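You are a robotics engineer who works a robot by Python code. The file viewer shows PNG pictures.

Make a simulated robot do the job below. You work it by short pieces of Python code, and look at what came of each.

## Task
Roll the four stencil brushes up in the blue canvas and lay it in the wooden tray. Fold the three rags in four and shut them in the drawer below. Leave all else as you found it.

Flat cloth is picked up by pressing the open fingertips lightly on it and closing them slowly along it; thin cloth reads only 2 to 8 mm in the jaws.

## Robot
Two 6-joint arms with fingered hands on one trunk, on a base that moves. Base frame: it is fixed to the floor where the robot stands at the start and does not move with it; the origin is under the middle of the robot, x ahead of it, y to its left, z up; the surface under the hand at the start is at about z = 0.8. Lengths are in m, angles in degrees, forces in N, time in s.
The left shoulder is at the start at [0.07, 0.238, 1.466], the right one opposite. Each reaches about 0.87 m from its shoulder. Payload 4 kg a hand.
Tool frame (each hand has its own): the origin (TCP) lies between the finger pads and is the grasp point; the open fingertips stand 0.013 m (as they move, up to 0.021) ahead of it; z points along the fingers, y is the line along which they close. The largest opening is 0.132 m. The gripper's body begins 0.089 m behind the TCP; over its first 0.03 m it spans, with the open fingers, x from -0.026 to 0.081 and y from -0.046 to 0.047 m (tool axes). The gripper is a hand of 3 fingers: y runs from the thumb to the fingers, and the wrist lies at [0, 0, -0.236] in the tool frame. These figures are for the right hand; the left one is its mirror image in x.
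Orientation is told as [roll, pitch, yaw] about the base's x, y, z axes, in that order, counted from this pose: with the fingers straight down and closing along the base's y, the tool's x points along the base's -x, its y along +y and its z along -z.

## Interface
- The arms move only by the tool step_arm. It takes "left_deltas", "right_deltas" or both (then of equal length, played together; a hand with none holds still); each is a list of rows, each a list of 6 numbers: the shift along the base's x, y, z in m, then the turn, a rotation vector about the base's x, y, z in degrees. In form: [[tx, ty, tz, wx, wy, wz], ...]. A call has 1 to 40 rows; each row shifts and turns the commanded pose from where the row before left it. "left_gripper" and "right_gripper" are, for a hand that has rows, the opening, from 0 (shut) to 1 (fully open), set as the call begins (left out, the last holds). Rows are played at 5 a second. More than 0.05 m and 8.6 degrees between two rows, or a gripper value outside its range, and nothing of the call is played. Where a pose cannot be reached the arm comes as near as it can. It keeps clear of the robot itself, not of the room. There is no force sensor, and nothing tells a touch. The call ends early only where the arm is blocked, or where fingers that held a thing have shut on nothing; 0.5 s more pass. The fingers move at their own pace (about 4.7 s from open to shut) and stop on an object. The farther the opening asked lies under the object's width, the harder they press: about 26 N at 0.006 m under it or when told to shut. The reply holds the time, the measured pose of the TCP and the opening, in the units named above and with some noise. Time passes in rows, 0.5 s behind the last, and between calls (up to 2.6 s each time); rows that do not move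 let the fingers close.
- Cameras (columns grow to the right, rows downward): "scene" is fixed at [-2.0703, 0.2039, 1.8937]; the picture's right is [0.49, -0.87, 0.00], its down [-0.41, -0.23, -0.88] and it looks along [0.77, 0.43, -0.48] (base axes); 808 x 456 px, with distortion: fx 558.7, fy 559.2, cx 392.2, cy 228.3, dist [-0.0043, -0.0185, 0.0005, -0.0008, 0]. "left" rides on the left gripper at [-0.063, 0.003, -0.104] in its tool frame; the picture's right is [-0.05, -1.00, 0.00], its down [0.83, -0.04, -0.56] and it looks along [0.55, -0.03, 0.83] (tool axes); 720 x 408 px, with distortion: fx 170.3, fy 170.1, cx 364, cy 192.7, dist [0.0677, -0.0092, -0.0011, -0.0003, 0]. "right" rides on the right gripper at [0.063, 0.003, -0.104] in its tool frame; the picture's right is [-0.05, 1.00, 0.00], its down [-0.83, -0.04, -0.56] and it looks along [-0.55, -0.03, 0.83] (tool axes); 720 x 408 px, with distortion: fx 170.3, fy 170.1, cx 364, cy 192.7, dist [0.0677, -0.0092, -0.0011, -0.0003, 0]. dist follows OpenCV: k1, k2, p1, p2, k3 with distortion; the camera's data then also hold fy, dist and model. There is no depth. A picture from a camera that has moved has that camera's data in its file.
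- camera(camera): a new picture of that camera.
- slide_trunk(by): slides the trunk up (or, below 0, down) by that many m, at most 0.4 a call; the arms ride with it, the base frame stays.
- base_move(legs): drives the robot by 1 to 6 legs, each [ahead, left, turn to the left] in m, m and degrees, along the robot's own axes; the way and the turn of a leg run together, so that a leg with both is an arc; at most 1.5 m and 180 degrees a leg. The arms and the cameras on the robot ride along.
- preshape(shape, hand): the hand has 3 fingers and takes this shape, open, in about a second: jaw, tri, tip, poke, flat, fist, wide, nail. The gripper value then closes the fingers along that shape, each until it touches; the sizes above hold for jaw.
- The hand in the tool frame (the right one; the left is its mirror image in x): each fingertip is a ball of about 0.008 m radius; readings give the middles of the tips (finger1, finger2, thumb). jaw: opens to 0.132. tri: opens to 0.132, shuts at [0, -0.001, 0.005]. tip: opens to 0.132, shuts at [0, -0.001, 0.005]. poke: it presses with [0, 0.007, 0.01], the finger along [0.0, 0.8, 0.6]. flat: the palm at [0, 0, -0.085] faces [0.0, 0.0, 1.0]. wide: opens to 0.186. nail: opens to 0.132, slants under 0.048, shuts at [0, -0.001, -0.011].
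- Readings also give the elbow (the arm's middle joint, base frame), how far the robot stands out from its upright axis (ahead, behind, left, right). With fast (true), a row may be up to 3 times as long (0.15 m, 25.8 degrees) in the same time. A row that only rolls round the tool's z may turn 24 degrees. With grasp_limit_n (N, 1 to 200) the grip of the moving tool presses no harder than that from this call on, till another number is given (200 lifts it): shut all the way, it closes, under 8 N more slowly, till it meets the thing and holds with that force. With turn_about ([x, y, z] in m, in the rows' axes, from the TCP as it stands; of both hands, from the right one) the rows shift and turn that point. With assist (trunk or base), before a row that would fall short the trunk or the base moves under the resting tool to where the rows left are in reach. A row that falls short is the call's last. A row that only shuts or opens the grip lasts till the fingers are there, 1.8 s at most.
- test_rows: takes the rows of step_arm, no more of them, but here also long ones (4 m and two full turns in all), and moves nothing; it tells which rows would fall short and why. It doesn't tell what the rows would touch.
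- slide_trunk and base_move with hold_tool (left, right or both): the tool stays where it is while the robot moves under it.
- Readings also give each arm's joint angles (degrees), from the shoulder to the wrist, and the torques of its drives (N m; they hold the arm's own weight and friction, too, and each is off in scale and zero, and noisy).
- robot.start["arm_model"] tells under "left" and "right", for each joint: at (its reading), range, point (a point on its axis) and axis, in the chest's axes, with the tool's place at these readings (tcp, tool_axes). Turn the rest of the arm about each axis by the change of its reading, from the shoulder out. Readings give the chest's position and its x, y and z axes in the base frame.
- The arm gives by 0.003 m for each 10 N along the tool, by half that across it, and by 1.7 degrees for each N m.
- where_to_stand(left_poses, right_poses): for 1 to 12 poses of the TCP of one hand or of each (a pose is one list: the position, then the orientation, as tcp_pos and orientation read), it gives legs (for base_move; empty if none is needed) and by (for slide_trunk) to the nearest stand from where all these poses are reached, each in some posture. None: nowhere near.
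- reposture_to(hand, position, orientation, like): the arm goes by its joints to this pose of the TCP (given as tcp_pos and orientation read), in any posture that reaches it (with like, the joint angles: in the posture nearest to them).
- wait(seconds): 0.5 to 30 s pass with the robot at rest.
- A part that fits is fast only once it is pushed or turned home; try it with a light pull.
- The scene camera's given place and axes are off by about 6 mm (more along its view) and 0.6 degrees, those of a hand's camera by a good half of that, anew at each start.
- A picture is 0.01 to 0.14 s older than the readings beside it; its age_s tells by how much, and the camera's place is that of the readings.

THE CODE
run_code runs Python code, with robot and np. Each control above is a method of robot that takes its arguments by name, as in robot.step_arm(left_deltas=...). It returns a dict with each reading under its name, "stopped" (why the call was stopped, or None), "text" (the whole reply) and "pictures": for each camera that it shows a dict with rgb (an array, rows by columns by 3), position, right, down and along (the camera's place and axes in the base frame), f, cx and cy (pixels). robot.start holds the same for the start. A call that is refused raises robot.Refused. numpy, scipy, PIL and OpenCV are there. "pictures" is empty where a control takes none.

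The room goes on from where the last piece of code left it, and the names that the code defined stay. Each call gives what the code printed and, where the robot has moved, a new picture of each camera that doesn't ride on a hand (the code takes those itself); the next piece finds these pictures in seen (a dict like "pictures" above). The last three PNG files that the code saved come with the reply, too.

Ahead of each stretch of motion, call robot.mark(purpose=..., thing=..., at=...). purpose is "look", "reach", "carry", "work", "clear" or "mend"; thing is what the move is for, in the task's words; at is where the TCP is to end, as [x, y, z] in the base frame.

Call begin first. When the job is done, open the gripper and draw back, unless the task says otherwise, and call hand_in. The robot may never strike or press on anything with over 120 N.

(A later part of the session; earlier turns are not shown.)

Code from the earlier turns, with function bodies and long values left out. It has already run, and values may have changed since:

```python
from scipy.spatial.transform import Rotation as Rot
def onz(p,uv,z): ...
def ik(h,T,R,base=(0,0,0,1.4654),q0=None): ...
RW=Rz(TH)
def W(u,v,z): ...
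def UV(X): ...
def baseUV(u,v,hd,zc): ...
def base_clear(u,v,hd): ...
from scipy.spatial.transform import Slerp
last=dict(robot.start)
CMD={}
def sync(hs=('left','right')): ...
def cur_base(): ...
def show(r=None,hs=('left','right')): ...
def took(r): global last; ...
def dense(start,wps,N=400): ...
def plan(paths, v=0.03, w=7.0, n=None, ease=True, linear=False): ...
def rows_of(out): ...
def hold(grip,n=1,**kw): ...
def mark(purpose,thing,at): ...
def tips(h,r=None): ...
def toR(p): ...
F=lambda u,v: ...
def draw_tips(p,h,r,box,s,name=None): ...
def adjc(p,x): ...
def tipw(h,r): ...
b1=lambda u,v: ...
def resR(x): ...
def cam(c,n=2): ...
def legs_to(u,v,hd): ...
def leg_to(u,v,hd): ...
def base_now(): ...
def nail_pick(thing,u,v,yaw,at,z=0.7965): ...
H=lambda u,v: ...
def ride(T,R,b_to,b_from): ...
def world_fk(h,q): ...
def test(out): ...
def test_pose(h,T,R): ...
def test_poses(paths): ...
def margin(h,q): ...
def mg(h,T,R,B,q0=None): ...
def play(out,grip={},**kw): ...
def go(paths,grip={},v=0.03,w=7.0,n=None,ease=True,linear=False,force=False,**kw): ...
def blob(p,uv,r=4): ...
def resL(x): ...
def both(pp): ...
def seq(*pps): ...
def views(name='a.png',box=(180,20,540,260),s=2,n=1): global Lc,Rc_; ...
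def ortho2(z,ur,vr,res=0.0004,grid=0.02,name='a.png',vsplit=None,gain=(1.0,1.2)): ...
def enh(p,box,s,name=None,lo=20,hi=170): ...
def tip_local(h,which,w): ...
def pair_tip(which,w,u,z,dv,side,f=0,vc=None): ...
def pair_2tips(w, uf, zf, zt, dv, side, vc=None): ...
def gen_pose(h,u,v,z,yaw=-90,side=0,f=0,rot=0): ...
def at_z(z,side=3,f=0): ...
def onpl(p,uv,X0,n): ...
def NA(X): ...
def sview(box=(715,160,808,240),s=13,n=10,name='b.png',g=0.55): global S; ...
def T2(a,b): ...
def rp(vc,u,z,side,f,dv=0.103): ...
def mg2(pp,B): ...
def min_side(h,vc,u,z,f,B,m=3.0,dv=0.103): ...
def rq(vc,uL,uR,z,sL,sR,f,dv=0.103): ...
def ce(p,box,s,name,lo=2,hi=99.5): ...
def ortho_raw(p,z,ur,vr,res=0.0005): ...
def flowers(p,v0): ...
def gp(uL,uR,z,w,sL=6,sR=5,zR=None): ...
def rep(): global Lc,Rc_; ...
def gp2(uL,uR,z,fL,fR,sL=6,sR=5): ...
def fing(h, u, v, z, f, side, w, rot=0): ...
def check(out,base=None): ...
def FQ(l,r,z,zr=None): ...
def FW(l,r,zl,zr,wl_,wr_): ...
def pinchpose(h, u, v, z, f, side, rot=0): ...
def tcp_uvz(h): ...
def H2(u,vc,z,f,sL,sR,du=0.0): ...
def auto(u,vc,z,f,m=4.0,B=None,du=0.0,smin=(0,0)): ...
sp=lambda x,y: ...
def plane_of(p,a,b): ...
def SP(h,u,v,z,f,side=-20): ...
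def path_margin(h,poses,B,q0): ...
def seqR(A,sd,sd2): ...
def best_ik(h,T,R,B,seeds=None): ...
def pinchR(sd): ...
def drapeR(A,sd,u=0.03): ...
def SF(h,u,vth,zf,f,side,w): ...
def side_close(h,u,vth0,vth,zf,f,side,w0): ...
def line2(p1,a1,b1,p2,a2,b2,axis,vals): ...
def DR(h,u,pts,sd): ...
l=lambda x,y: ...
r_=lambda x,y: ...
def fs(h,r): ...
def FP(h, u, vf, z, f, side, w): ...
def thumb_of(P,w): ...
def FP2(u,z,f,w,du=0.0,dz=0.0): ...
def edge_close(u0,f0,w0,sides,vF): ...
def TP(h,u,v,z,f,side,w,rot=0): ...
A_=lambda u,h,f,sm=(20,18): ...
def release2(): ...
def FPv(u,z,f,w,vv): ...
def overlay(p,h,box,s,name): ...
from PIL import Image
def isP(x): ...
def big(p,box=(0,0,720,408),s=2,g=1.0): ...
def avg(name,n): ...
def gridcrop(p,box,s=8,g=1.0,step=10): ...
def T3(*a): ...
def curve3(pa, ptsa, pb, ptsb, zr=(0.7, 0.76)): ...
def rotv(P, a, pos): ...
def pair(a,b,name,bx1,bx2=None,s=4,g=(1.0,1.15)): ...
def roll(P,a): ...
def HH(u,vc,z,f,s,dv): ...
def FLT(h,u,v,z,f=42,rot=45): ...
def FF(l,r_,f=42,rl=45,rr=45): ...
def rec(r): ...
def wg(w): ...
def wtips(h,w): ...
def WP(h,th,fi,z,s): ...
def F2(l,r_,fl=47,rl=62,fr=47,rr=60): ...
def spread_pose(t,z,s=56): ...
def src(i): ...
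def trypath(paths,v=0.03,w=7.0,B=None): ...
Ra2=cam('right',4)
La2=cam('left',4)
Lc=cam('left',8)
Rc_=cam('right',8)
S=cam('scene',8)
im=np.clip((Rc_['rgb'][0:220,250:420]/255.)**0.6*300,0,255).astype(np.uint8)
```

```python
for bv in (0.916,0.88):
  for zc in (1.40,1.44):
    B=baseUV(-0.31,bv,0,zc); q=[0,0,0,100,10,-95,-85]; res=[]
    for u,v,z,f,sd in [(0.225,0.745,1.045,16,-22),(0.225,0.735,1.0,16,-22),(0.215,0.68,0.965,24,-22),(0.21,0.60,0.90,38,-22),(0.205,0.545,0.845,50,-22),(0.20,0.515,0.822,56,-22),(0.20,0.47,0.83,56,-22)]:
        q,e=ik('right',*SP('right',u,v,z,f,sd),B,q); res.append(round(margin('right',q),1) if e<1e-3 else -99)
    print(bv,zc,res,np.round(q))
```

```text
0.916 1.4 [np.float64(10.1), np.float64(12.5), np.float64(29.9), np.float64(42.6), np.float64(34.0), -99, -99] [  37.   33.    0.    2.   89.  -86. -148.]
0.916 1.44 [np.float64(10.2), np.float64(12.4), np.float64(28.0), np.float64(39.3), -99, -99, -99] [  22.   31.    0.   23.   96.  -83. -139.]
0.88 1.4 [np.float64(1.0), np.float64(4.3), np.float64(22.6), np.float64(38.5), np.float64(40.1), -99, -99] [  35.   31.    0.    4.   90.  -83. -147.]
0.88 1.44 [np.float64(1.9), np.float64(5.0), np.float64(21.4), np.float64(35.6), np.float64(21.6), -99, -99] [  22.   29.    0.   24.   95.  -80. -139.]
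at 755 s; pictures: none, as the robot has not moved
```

```python
print(base_now(), last['chest position'][2], UV(CMD['right'][0]), UV(CMD['left'][0]))
for bv in (0.90,0.88):
  for zc in (1.37,1.40):
    B=baseUV(-0.30,bv,0,zc); q=[0,0,0,100,10,-95,-85]; res=[]
    for u,v,z,f,sd in [(0.14,0.75,1.035,24,-28),(0.225,0.74,1.035,24,-28),(0.225,0.735,1.0,22,-26),(0.215,0.68,0.965,26,-26),(0.21,0.60,0.90,36,-26),(0.205,0.545,0.845,43,-26),(0.20,0.515,0.822,45,-26),(0.20,0.485,0.835,45,-26)]:
        q,e=ik('right',*SP('right',u,v,z,f,sd),B,q); res.append(float(round(margin('right',q),1)) if e<1e-3 else -99)
    print(bv,zc,res,np.round(q))
print(base_clear(-0.30,0.89,0))
```

```text
[-0.3704  0.9161 -0.6   ] 1.3105 [0.04  0.766 0.93 ] [0.05  0.915 0.85 ]
0.9 1.37 [8.4, 13.8, 13.5, 30.4, 44.9, 45.9, 45.8, 46.3] [  10.   37.    0.   50.   94.  -69. -125.]
0.9 1.4 [10.4, 13.6, 13.4, 28.8, 41.9, 43.0, 40.5, 36.2] [  16.   34.    0.   38.   93.  -69. -133.]
0.88 1.37 [0.3, 7.8, 8.1, 25.5, 42.1, 44.2, 44.6, 47.7] [   7.   36.    0.   56.   93.  -67. -122.]
0.88 1.4 [1.6, 8.1, 8.4, 24.4, 39.3, 41.4, 41.8, 43.1] [  12.   33.    0.   45.   92.  -67. -129.]
0.33416586692184824
at 755 s; pictures: none, as the robot has not moved
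```

```python
mark('mend','blue printed square, back to its place',W(0.20,0.515,0.822))
r=took(robot.slide_trunk(by=0.11)); sync()
r=took(robot.base_move(legs=[leg_to(-0.30,0.895,0)])); sync(); show(); print(base_now())
r=go({'right':[SP('right',0.225,0.738,1.04,24,-26)],'left':[gen_pose('left',0.19,0.90,0.94,side=62,f=12)]},v=0.022)
took(robot.wait(seconds=0.5))
Lc=cam('left',6); Rc_=cam('right',6); S=cam('scene',8)
gridcrop(Lc,(260,0,470,230),5,0.9).save('a.png'); gridcrop(Rc_,(230,0,470,230),4.5,1.2).save('b.png'); gridcrop(S,(520,110,610,200),11,1.2).save('c.png')
```

```text
t 758.7 stopped None base [-0.2298, 0.9229, -3.8] chest z 1.4202
left uvz [0.1204 0.8987 0.9608] err mm [0. 0. 0.] rot err [0. 0. 0.] w 0.0398 q [-3.1, -4.4, 0.0, 90.7, 62.1, -84.0, -13.2] tq [6.17, -2.13, 0.32, 5.75, 0.8, -0.13, 0.12]
right uvz [0.1117 0.7492 1.0406] err mm [0. 0. 0.] rot err [0. 0. 0.] w 0.0 q [-10.9, -4.0, 0.0, 134.1, 15.4, -100.3, -82.1] tq [4.46, -1.06, -0.22, 6.39, 0.28, 0.33, 0.0]
[-0.2984  0.9031  0.5   ]
check right rows 8 min margin 9.8 at 0 worst err 0.0000 q end [  5.   5.   0. 115.  25. -90. -76.]
check left rows 8 min margin 4.6 at 0 worst err 0.0000 q end [ 10.  -5.   0.  74.  59. -81. -16.]
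t 760.9 stopped None base [-0.2301, 0.9229, -3.8] chest z 1.4202
right uvz [0.2245 0.7386 1.04  ] err mm [-0.5  0.6  0. ] rot err [-0.1 -0.2  0.1] w 0.0 q [4.9, 3.6, 0.0, 114.9, 24.4, -90.6, -76.7] tq [8.61, 1.47, -0.24, 6.8, 0.39, 0.56, 0.06]
left uvz [0.1891 0.9005 0.9403] err mm [-0.9  0.5  0.3] rot err [-0.3 -0.  -0.1] w 0.0398 q [10.1, -4.2, 0.0, 74.0, 59.3, -81.2, -15.8] tq [9.35, -1.47, 0.33, 5.77, 0.77, -0.06, 0.13]
at 762 s; pictures: scene, a.png, b.png, c.png
```

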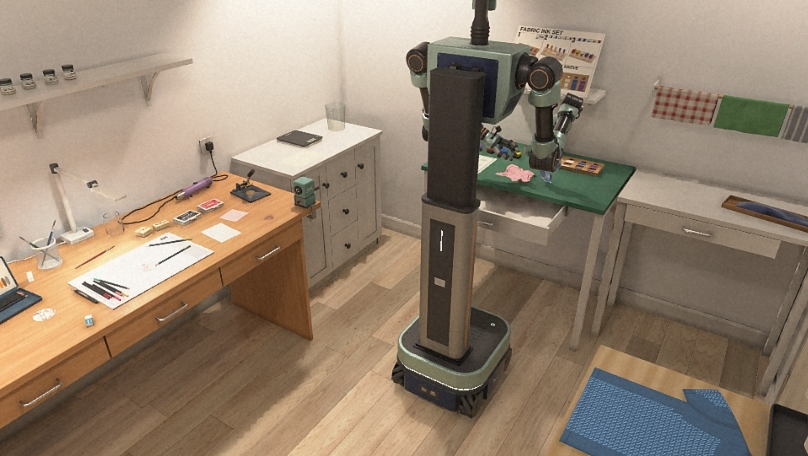

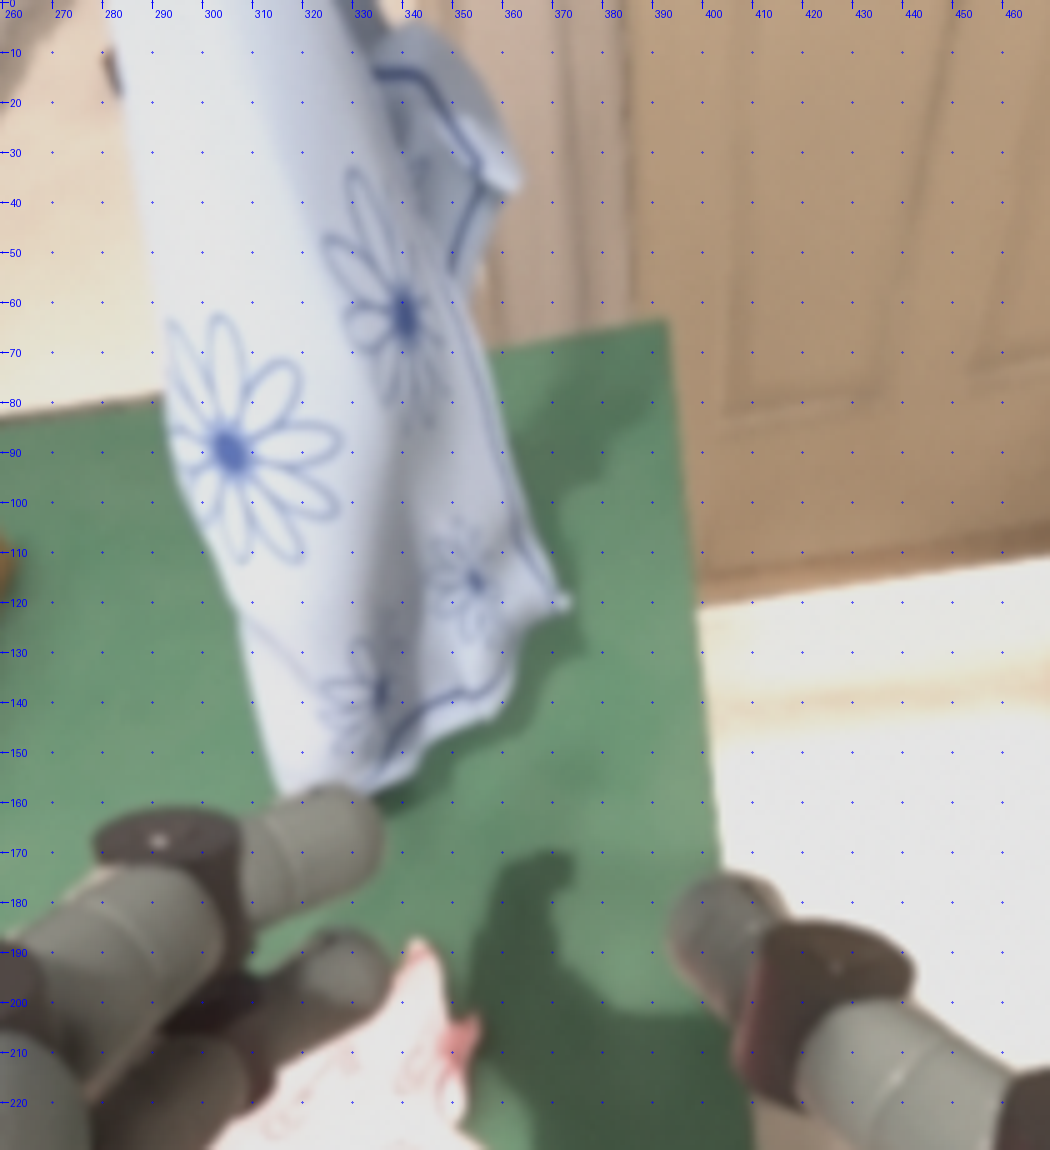

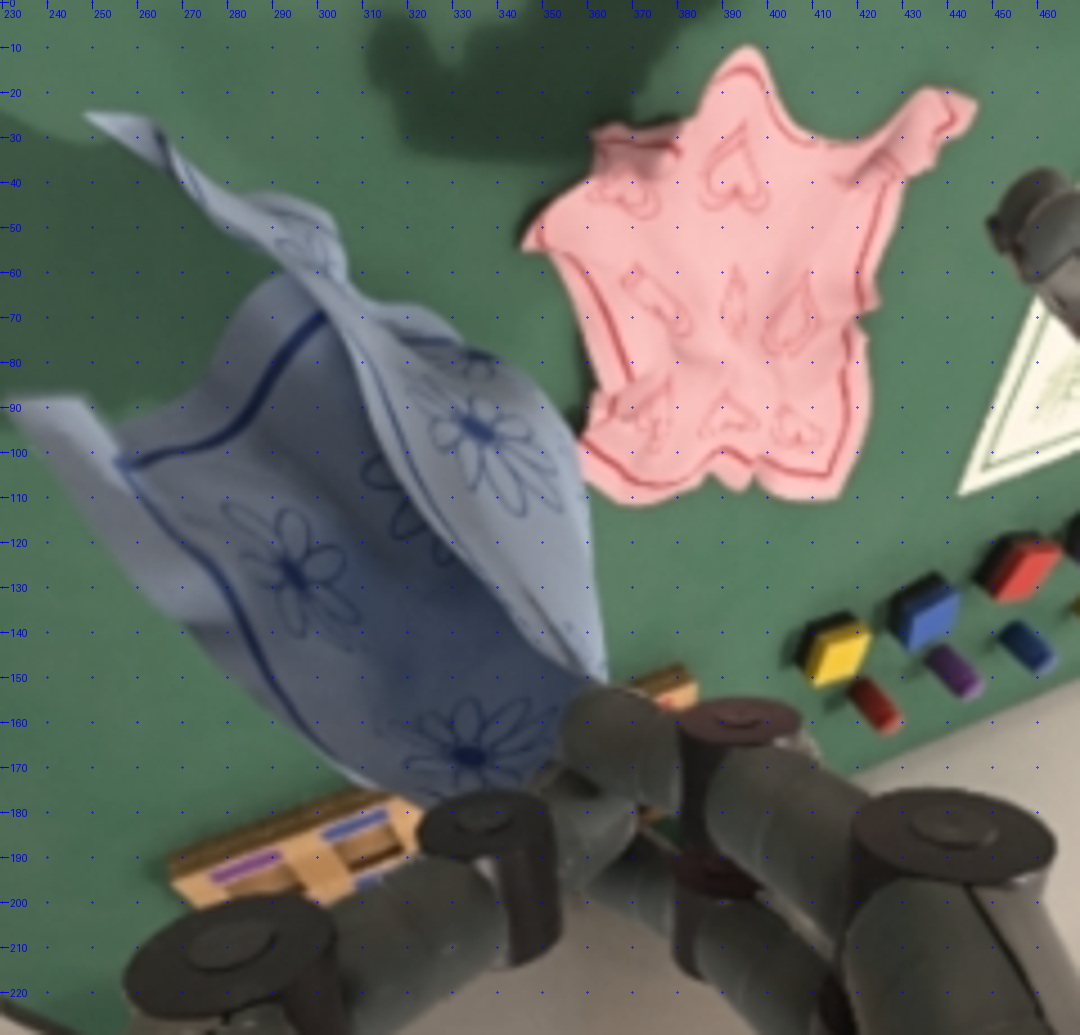

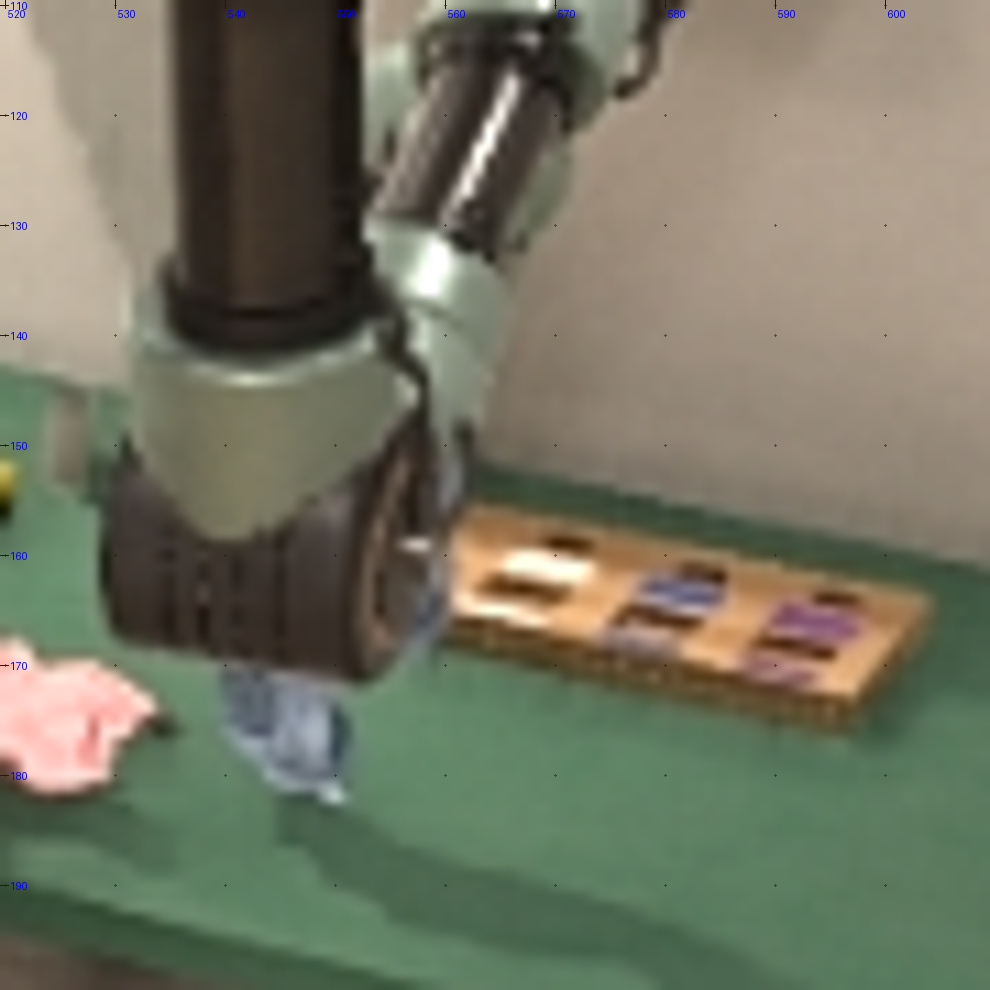

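```python
print('FL',T3((Lc,(373,120)),(Rc_,(249,25))), T3((Lc,(373,120)),(S,(550,182))))
print('X',T3((Lc,(363,37)),(Rc_,(231,89))))
print('Xline',T3((Lc,(355.5,35)),(Rc_,(256,102.5))))
print('flower hem mid',T3((Lc,(340.5,63)),(Rc_,(335.5,95))))
im=np.clip((Rc_['rgb'][0:300,180:480]/255.)**0.7*300,0,255).astype(np.uint8)
Image.fromarray(im).resize((1200,1200),Image.BICUBIC).save('a.png')
```

```text
FL (array([0.1937, 0.707 , 0.8409]), [[0.8, 0.1], [0.8, 2.2]]) (array([0.1944, 0.7138, 0.8467]), [[0.0, 0.0], [0.0, -0.0]])
X (array([0.196 , 0.6785, 0.9405]), [[0.3, 0.1], [0.4, 0.7]])
Xline (array([0.2042, 0.6897, 0.9479]), [[-0.1, -0.1], [-0.1, -0.2]])
flower hem mid (array([0.2156, 0.7527, 0.9502]), [[1.1, 0.5], [0.4, 1.6]])
at 762 s; pictures: a.png
```

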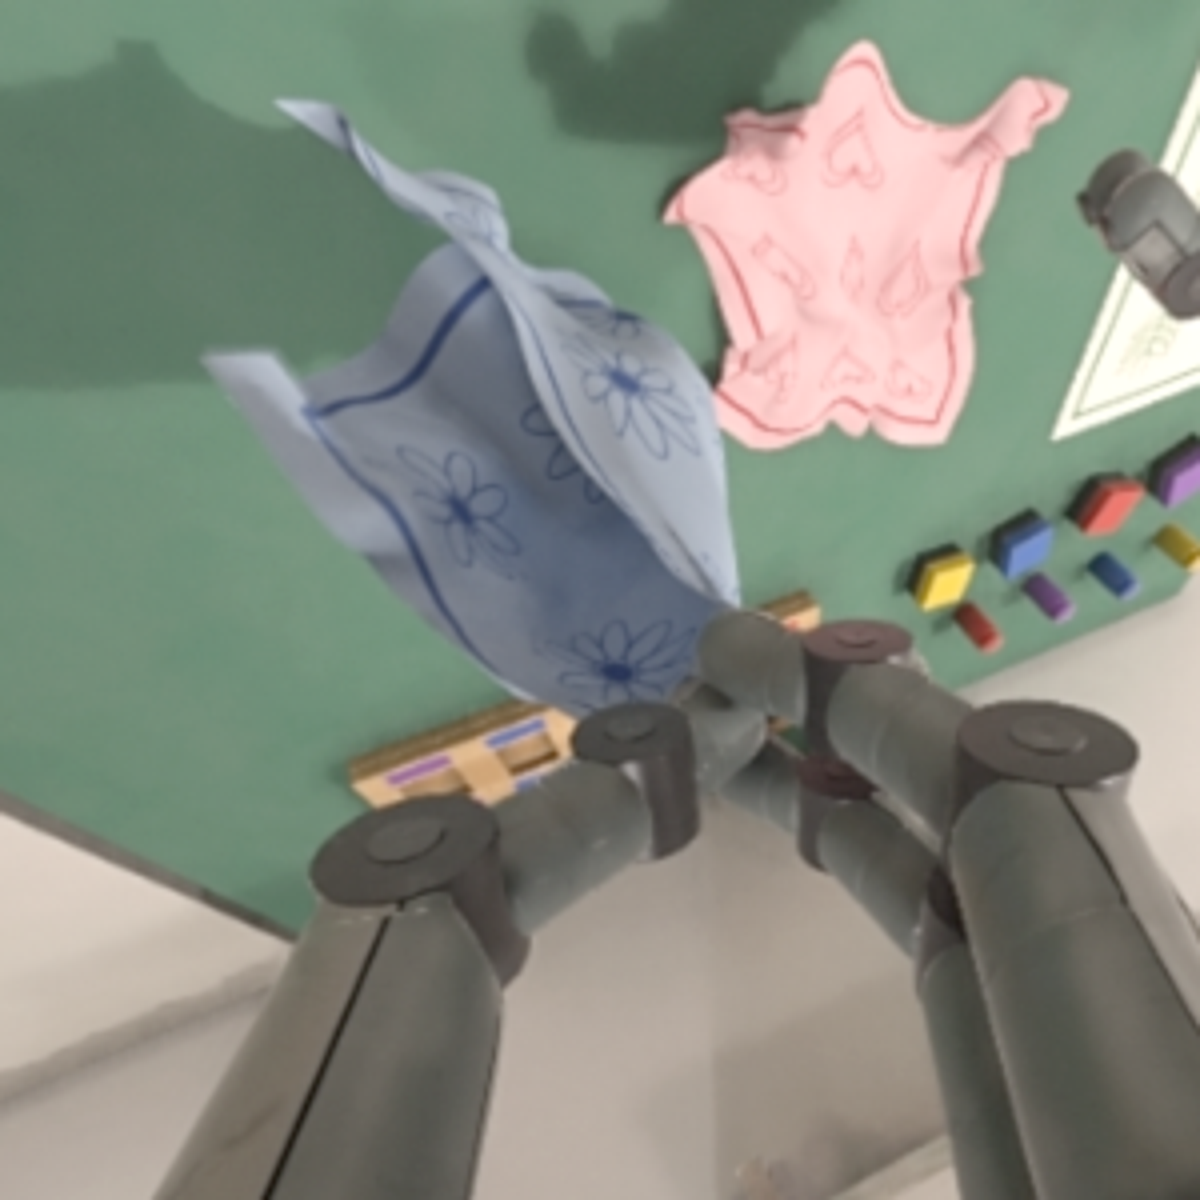

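```python
RH=gen_pose('right',0.22,0.875,1.085,side=50,f=24,rot=4)
LW=gen_pose('left',0.125,1.015,0.90,side=78,f=0,rot=34)
sl=Slerp([0,1],Rot.from_matrix([CMD['right'][1],RH[1]])); sl2=Slerp([0,1],Rot.from_matrix([CMD['left'][1],LW[1]]))
pr=[(W(0.222,0.775,1.078),sl(0.45).as_matrix()),RH]; pl=[(W(0.155,0.985,0.925),sl2(0.45).as_matrix()),LW]
print(trypath({'right':pr,'left':pl},v=0.02,w=5))
B=cur_base()
for rot in (30,36,42):
    print(rot,best_ik('left',*gen_pose('left',0.195,0.905,0.89,side=78,f=0,rot=rot),B))
print(best_ik('right',*RH,B))
```

```text
check right rows 19 min margin 7.4 at 18 worst err 0.0000 q end [ 12.  -4.   0. 103.  47. -94.  -2.]
check left rows 19 min margin 5.4 at 0 worst err 0.0000 q end [-14.   9.   0.  80. 101. -56. -22.]
True
30 (np.float64(5.0), array([  1.,  -5.,   0.,  63.,  87., -56., -23.]))
36 (np.float64(3.2), array([ -2.,  -6.,   0.,  67.,  88., -51., -23.]))
42 (np.float64(1.1), array([ -6.,  -8.,   0.,  70.,  90., -45., -24.]))
(np.float64(7.4), array([ 12.,  -4.,   0., 103.,  47., -94.,  -2.]))
at 762 s; pictures: none, as the robot has not moved
```

```python
r=go({'right':pr,'left':pl},{'left':0.036},v=0.02,w=5)
r=took(robot.base_move(legs=[leg_to(-0.30,0.618,0)])); sync(); show(); print(base_now())
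took(robot.wait(seconds=0.5))
Lc=cam('left',6); Rc_=cam('right',6); S=cam('scene',8)
gridcrop(Lc,(260,0,470,230),5,0.9).save('a.png'); gridcrop(Rc_,(230,0,470,230),4.5,1.2).save('b.png'); gridcrop(S,(540,110,630,200),11,1.2).save('c.png')
```

```text
check right rows 19 min margin 7.4 at 18 worst err 0.0000 q end [ 12.  -4.   0. 103.  47. -94.  -2.]
check left rows 19 min margin 5.4 at 0 worst err 0.0000 q end [-14.   9.   0.  80. 101. -56. -22.]
t 766.7 stopped None base [-0.2301, 0.9229, -3.8] chest z 1.4202
right uvz [0.2196 0.8754 1.0848] err mm [-0.4  0.4 -0.2] rot err [-0.4 -0.1  0.2] w 0.0 q [12.9, -5.0, 0.0, 102.9, 46.3, -94.6, -1.7] tq [11.25, -0.92, -0.19, 6.27, 0.73, 0.45, 0.01]
left uvz [0.125  1.0153 0.9005] err mm [0.  0.3 0.5] rot err [ 0.  -0.   0.2] w 0.0356 q [-14.3, 9.3, 0.0, 80.0, 101.5, -56.1, -21.3] tq [3.68, 2.02, 0.34, 4.93, 0.65, -0.35, 0.13]
t 768.9 stopped None base [-0.2549, 0.635, -4.6] chest z 1.4202
left uvz [0.1247 0.7276 0.9   ] err mm [0. 0. 0.] rot err [0. 0. 0.] w 0.0356 q [-14.3, 9.4, 0.0, 80.0, 101.5, -56.1, -21.4] tq [3.1, 1.4, 0.31, 5.23, 0.74, -0.42, 0.08]
right uvz [0.2184 0.5867 1.0856] err mm [0. 0. 0.] rot err [0. 0. 0.] w 0.0 q [12.8, -4.8, 0.0, 102.8, 46.9, -94.2, -1.8] tq [10.68, -0.45, -0.1, 6.57, 0.62, 0.39, 0.06]
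[-0.3018  0.6141 -0.3   ]
at 771 s; pictures: scene, a.png, b.png, c.png
```

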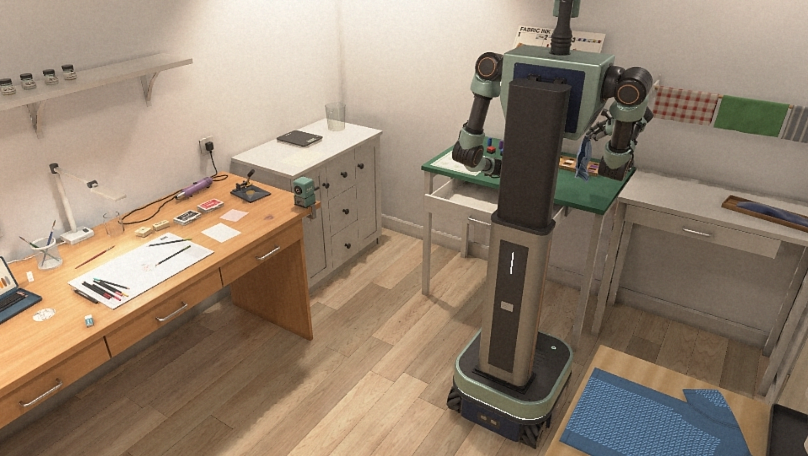

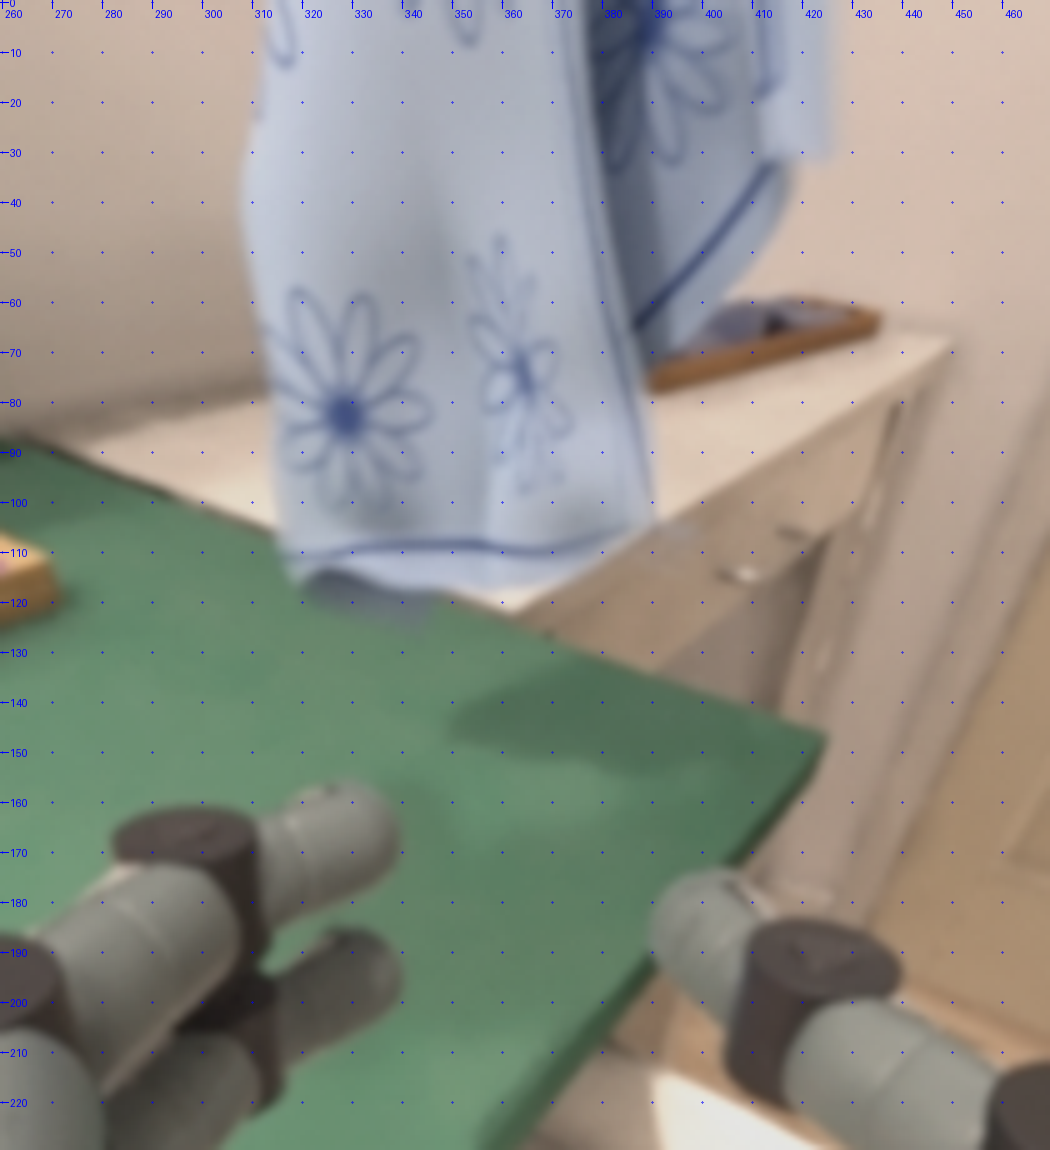

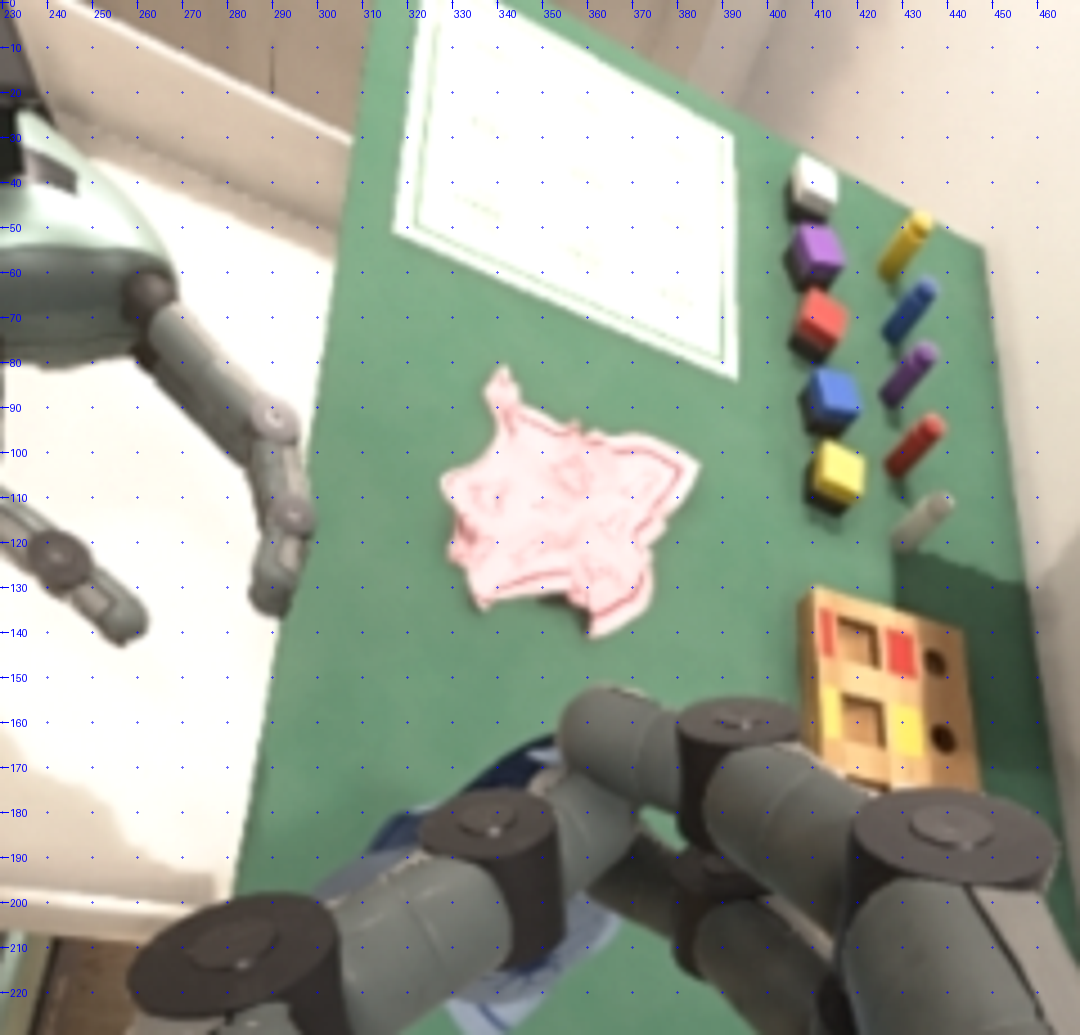

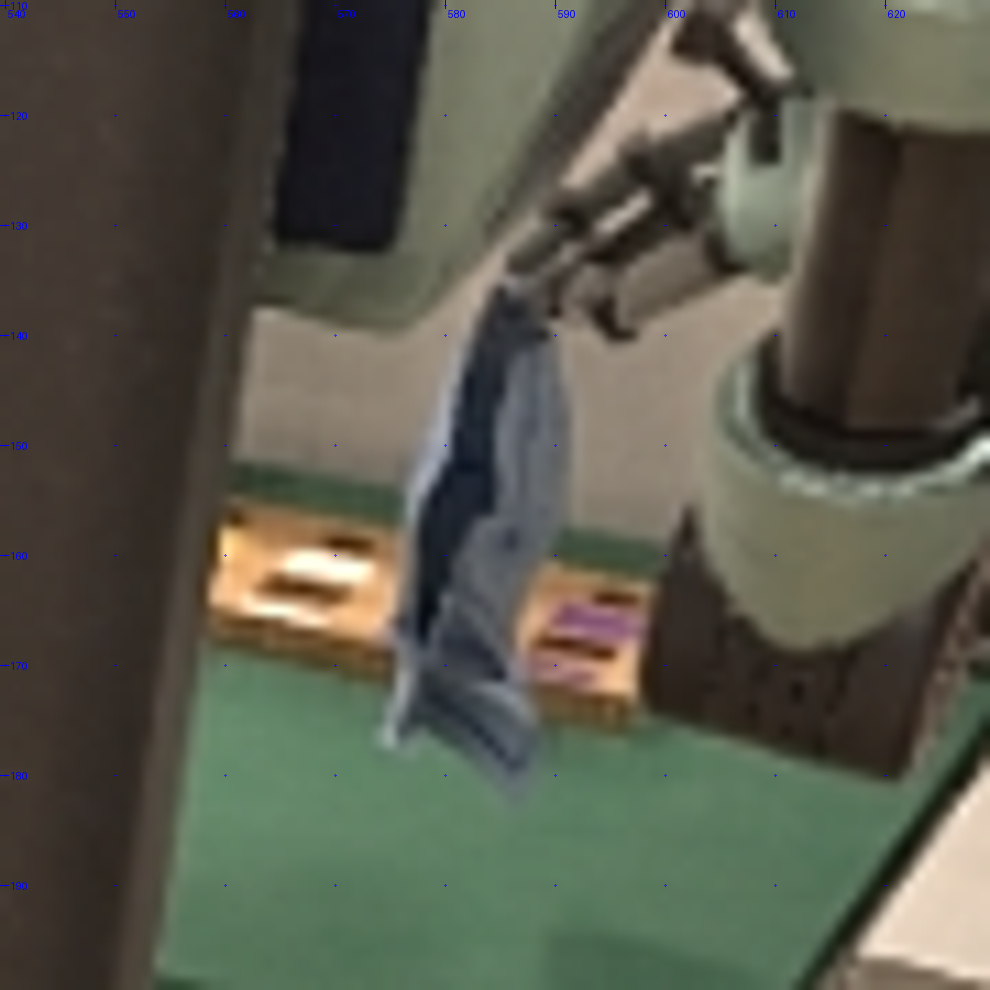

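```python
gridcrop(Lc,(350,70,420,130),14,1.0,5).save('a.png')
for px in ((399,108),(390,105)):
    print(px,T3((Lc,px),(S,(575,177.3))))
print('BL',T3((Lc,(344,125)),(S,(586.5,182.5))))
print('BR',T3((Lc,(425,31)),(S,(585,163))))
print(UV(Lc['position']))
for px in ((318,116),(355,116),(329,82),(364,75)):
    print(px,[np.round(UV(onz(Lc,px,z)),3).tolist() for z in (0.865,0.88,0.895,0.91)])
```

```text
(399, 108) (array([0.162 , 0.6009, 0.91  ]), [[0.1, 0.6], [0.1, -0.1]])
(390, 105) (array([0.172 , 0.6027, 0.9086]), [[0.5, 3.2], [0.3, -0.7]])
BL (array([0.268 , 0.574 , 0.8506]), [[-0.0, -0.1], [-0.0, 0.0]])
BR (array([0.1651, 0.571 , 0.9755]), [[-0.3, -6.9], [-0.2, 1.1]])
[0.0802 0.7989 0.984 ]
(318, 116) [[0.299, 0.601, 0.865], [0.271, 0.626, 0.88], [0.244, 0.651, 0.895], [0.216, 0.676, 0.91]]
(355, 116) [[0.255, 0.56, 0.865], [0.233, 0.59, 0.88], [0.211, 0.621, 0.895], [0.189, 0.651, 0.91]]
(329, 82) [[0.414, 0.448, 0.865], [0.372, 0.492, 0.88], [0.33, 0.536, 0.895], [0.288, 0.581, 0.91]]
(364, 75) [[0.393, 0.33, 0.865], [0.354, 0.389, 0.88], [0.314, 0.449, 0.895], [0.275, 0.508, 0.91]]
at 771 s; pictures: a.png
```

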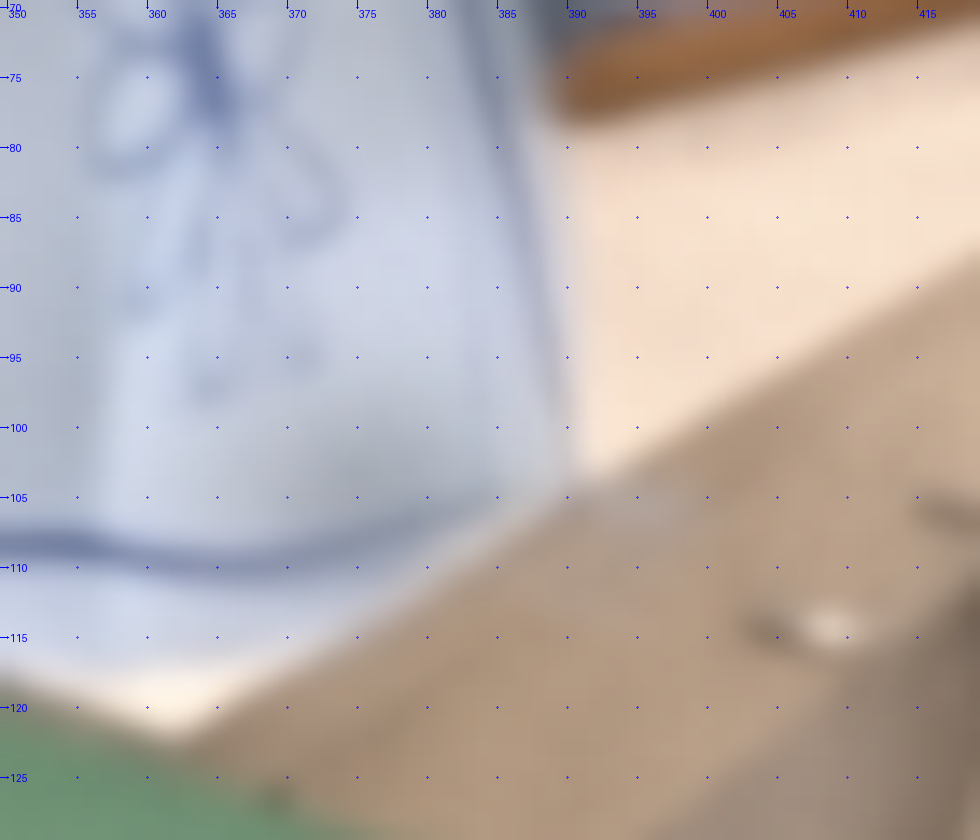

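```python
B=cur_base()
for sd,f,rot in ((62,14,-18),(66,8,-22),(70,4,-26)):
    print(sd,f,rot,best_ik('right',*gen_pose('right',0.225,0.585,1.085,side=sd,f=f,rot=rot),B))
for sd in (70,78,84):
  for rot in (32,38):
    print(sd,rot,best_ik('left',*gen_pose('left',0.19,0.615,0.915,side=sd,f=0,rot=rot),B))
```

```text
62 14 -18 (np.float64(7.1), array([  6.,  -5.,   0., 106.,  51., -80.,  14.]))
66 8 -22 (np.float64(8.2), array([  5.,  -3.,   0., 105.,  55., -77.,  19.]))
70 4 -26 (np.float64(8.7), array([  2.,  -3.,   0., 104.,  59., -73.,  22.]))
70 32 (np.float64(2.9), array([ -5.,  -7.,   0.,  81.,  69., -54.,  -3.]))
70 38 (np.float64(0.7), array([ -8.,  -9.,   0.,  84.,  67., -49.,  -2.]))
78 32 (np.float64(4.5), array([ -3.,  -5.,   0.,  73.,  84., -54., -16.]))
78 38 (np.float64(2.4), array([ -7.,  -7.,   0.,  76.,  84., -49., -17.]))
84 32 (np.float64(5.3), array([ -1.,  -4.,   0.,  66.,  95., -57., -26.]))
84 38 (np.float64(3.4), array([ -5.,  -6.,   0.,  70.,  97., -51., -28.]))
at 771 s; pictures: none, as the robot has not moved
```

```python
RH=gen_pose('right',0.225,0.585,1.085,side=68,f=6,rot=-24)
GL=gen_pose('left',0.192,0.622,0.914,side=80,f=0,rot=35); zt=GL[1][:,2]
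r=go({'right':[RH],'left':[(GL[0]-0.07*zt,GL[1])]},{'left':0.044},v=0.015,w=4)
took(robot.wait(seconds=0.5))
Lc=cam('left',6); S=cam('scene',8)
gridcrop(Lc,(280,30,460,220),6,0.95).save('a.png'); gridcrop(S,(555,125,615,195),14,1.2,5).save('c.png')
```

```text
check right rows 11 min margin 6.0 at 0 worst err 0.0001 q end [  4.  -3.   0. 105.  57. -75.  21.]
check left rows 11 min margin 12.4 at 10 worst err 0.0001 q end [-12.   3.   0.  83.  95. -54. -17.]
t 773.7 stopped None base [-0.2549, 0.6345, -4.6] chest z 1.4202
right uvz [0.2248 0.5837 1.0847] err mm [-0.2 -1.3 -0.3] rot err [-0.  -0.1  0.1] w 0.0 q [3.3, -2.4, 0.0, 105.1, 57.6, -74.7, 20.9] tq [9.57, -0.91, -0.25, 6.79, 0.77, 0.38, 0.06]
left uvz [0.1529 0.6767 0.9266] err mm [ 0.4 -1.8  0.4] rot err [ 0.2 -0.1  0.3] w 0.0431 q [-12.4, 2.3, 0.0, 83.1, 94.0, -53.7, -17.0] tq [4.46, 0.78, 0.3, 5.18, 0.77, -0.38, 0.12]
at 774 s; pictures: scene, a.png, c.png
```

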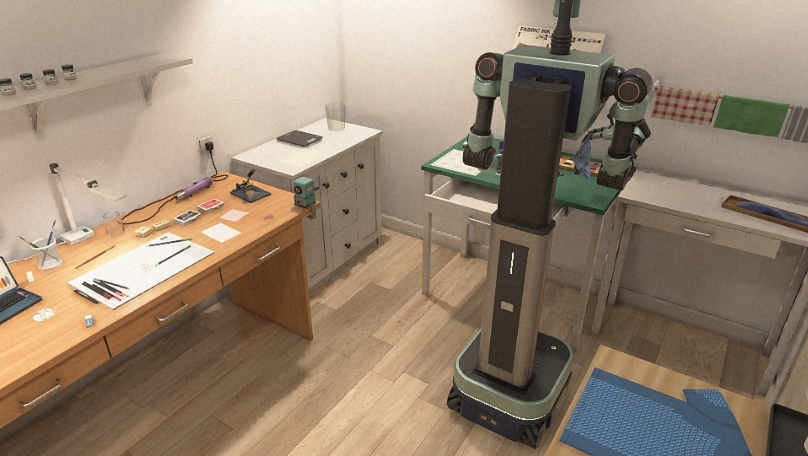

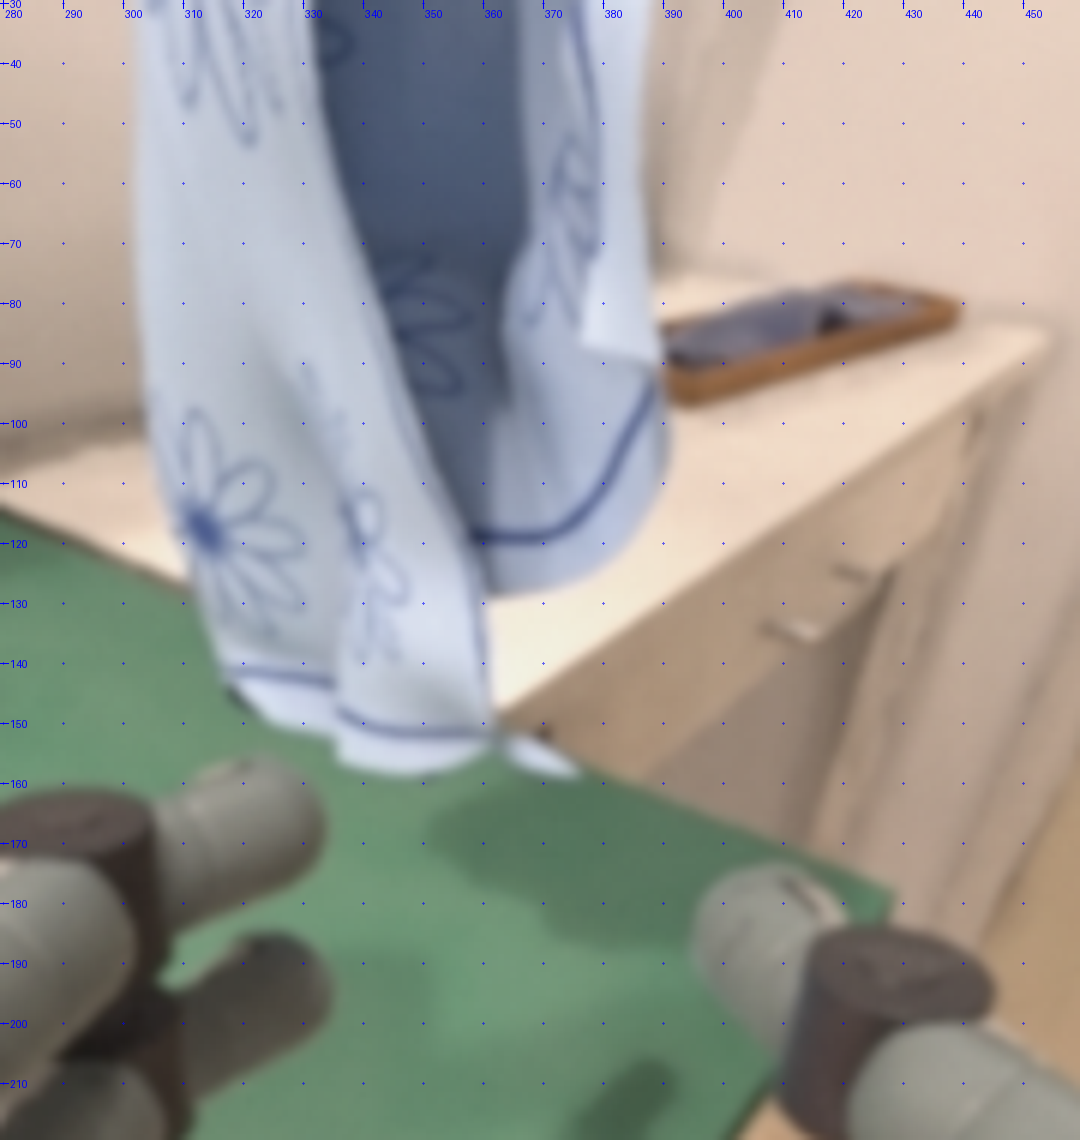

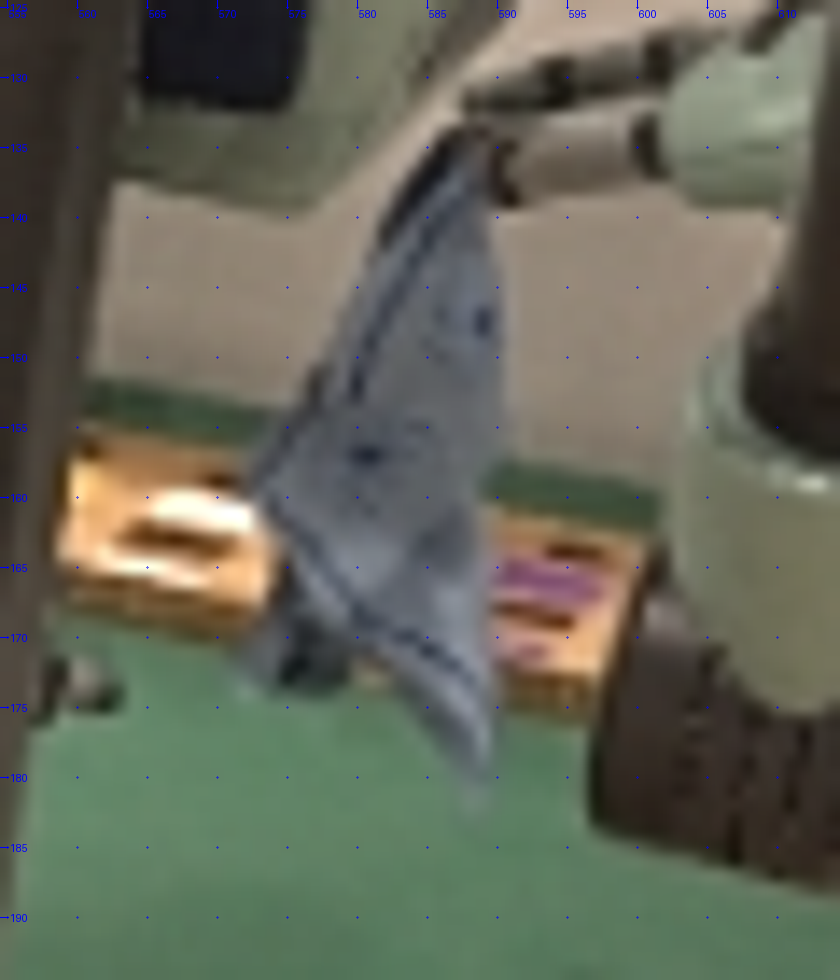

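```python
print('FL',T3((Lc,(376,158.5)),(S,(571.3,174.2))))
print('linecorner',T3((Lc,(361,151.5)),(S,(573,172))))
print('BR',T3((Lc,(376.5,87)),(S,(572.5,159))))
for px in ((376,158.5),(361,151.5),(336,156),(339,121)):
    print(px,[np.round(UV(onz(Lc,px,z)),3).tolist() for z in (0.895,0.905,0.915,0.925)])
print(RW.T@GL[1])
```

```text
FL (array([0.1774, 0.6223, 0.9132]), [[0.0, 0.4], [0.1, -0.1]])
linecorner (array([0.1967, 0.6221, 0.9152]), [[-0.1, -0.9], [-0.1, 0.2]])
BR (array([0.1808, 0.629 , 0.9776]), [[-0.7, -3.9], [-0.2, 0.6]])
(376, 158.5) [[0.192, 0.597, 0.895], [0.184, 0.61, 0.905], [0.176, 0.624, 0.915], [0.169, 0.638, 0.925]]
(361, 151.5) [[0.216, 0.595, 0.895], [0.206, 0.609, 0.905], [0.196, 0.623, 0.915], [0.186, 0.637, 0.925]]
(336, 156) [[0.232, 0.623, 0.895], [0.221, 0.635, 0.905], [0.209, 0.646, 0.915], [0.198, 0.658, 0.925]]
(339, 121) [[0.299, 0.543, 0.895], [0.282, 0.561, 0.905], [0.264, 0.58, 0.915], [0.247, 0.599, 0.925]]
[[-0.0996  0.8192  0.5649]
 [ 0.1422  0.5736 -0.8067]
 [-0.9848 -0.     -0.1736]]
at 774 s; pictures: none, as the robot has not moved
```

```python
GL=gen_pose('left',0.209,0.622,0.925,side=80,f=0,rot=37); zt=GL[1][:,2]; yt=GL[1][:,1]
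r=go({'left':[(GL[0]-0.03*zt-0.004*yt,GL[1]),GL]},{'left':0.05},v=0.013,w=4)
Lc=cam('left',6); S=cam('scene',8); print(tips('left'))
gridcrop(Lc,(280,70,460,260),6,0.95).save('a.png'); gridcrop(S,(555,125,615,195),14,1.2,5).save('c.png')
```

```text
check left rows 9 min margin 4.1 at 8 worst err 0.0001 q end [ -3.  -5.   0.  73.  88. -50. -17.]
t 776.6 stopped None base [-0.2549, 0.6345, -4.6] chest z 1.4202
left uvz [0.209  0.6194 0.925 ] err mm [ 0.  -2.6  0. ] rot err [ 0. -0. -0.] w 0.0487 q [-3.3, -6.0, 0.0, 73.7, 87.0, -50.2, -17.4] tq [6.69, -2.46, 0.31, 5.29, 0.62, -0.24, 0.13]
[[0.2396 0.6325 0.9362]
 [0.2375 0.6372 0.9131]
 [0.1843 0.5955 0.9246]]
at 777 s; pictures: scene, a.png, c.png
```

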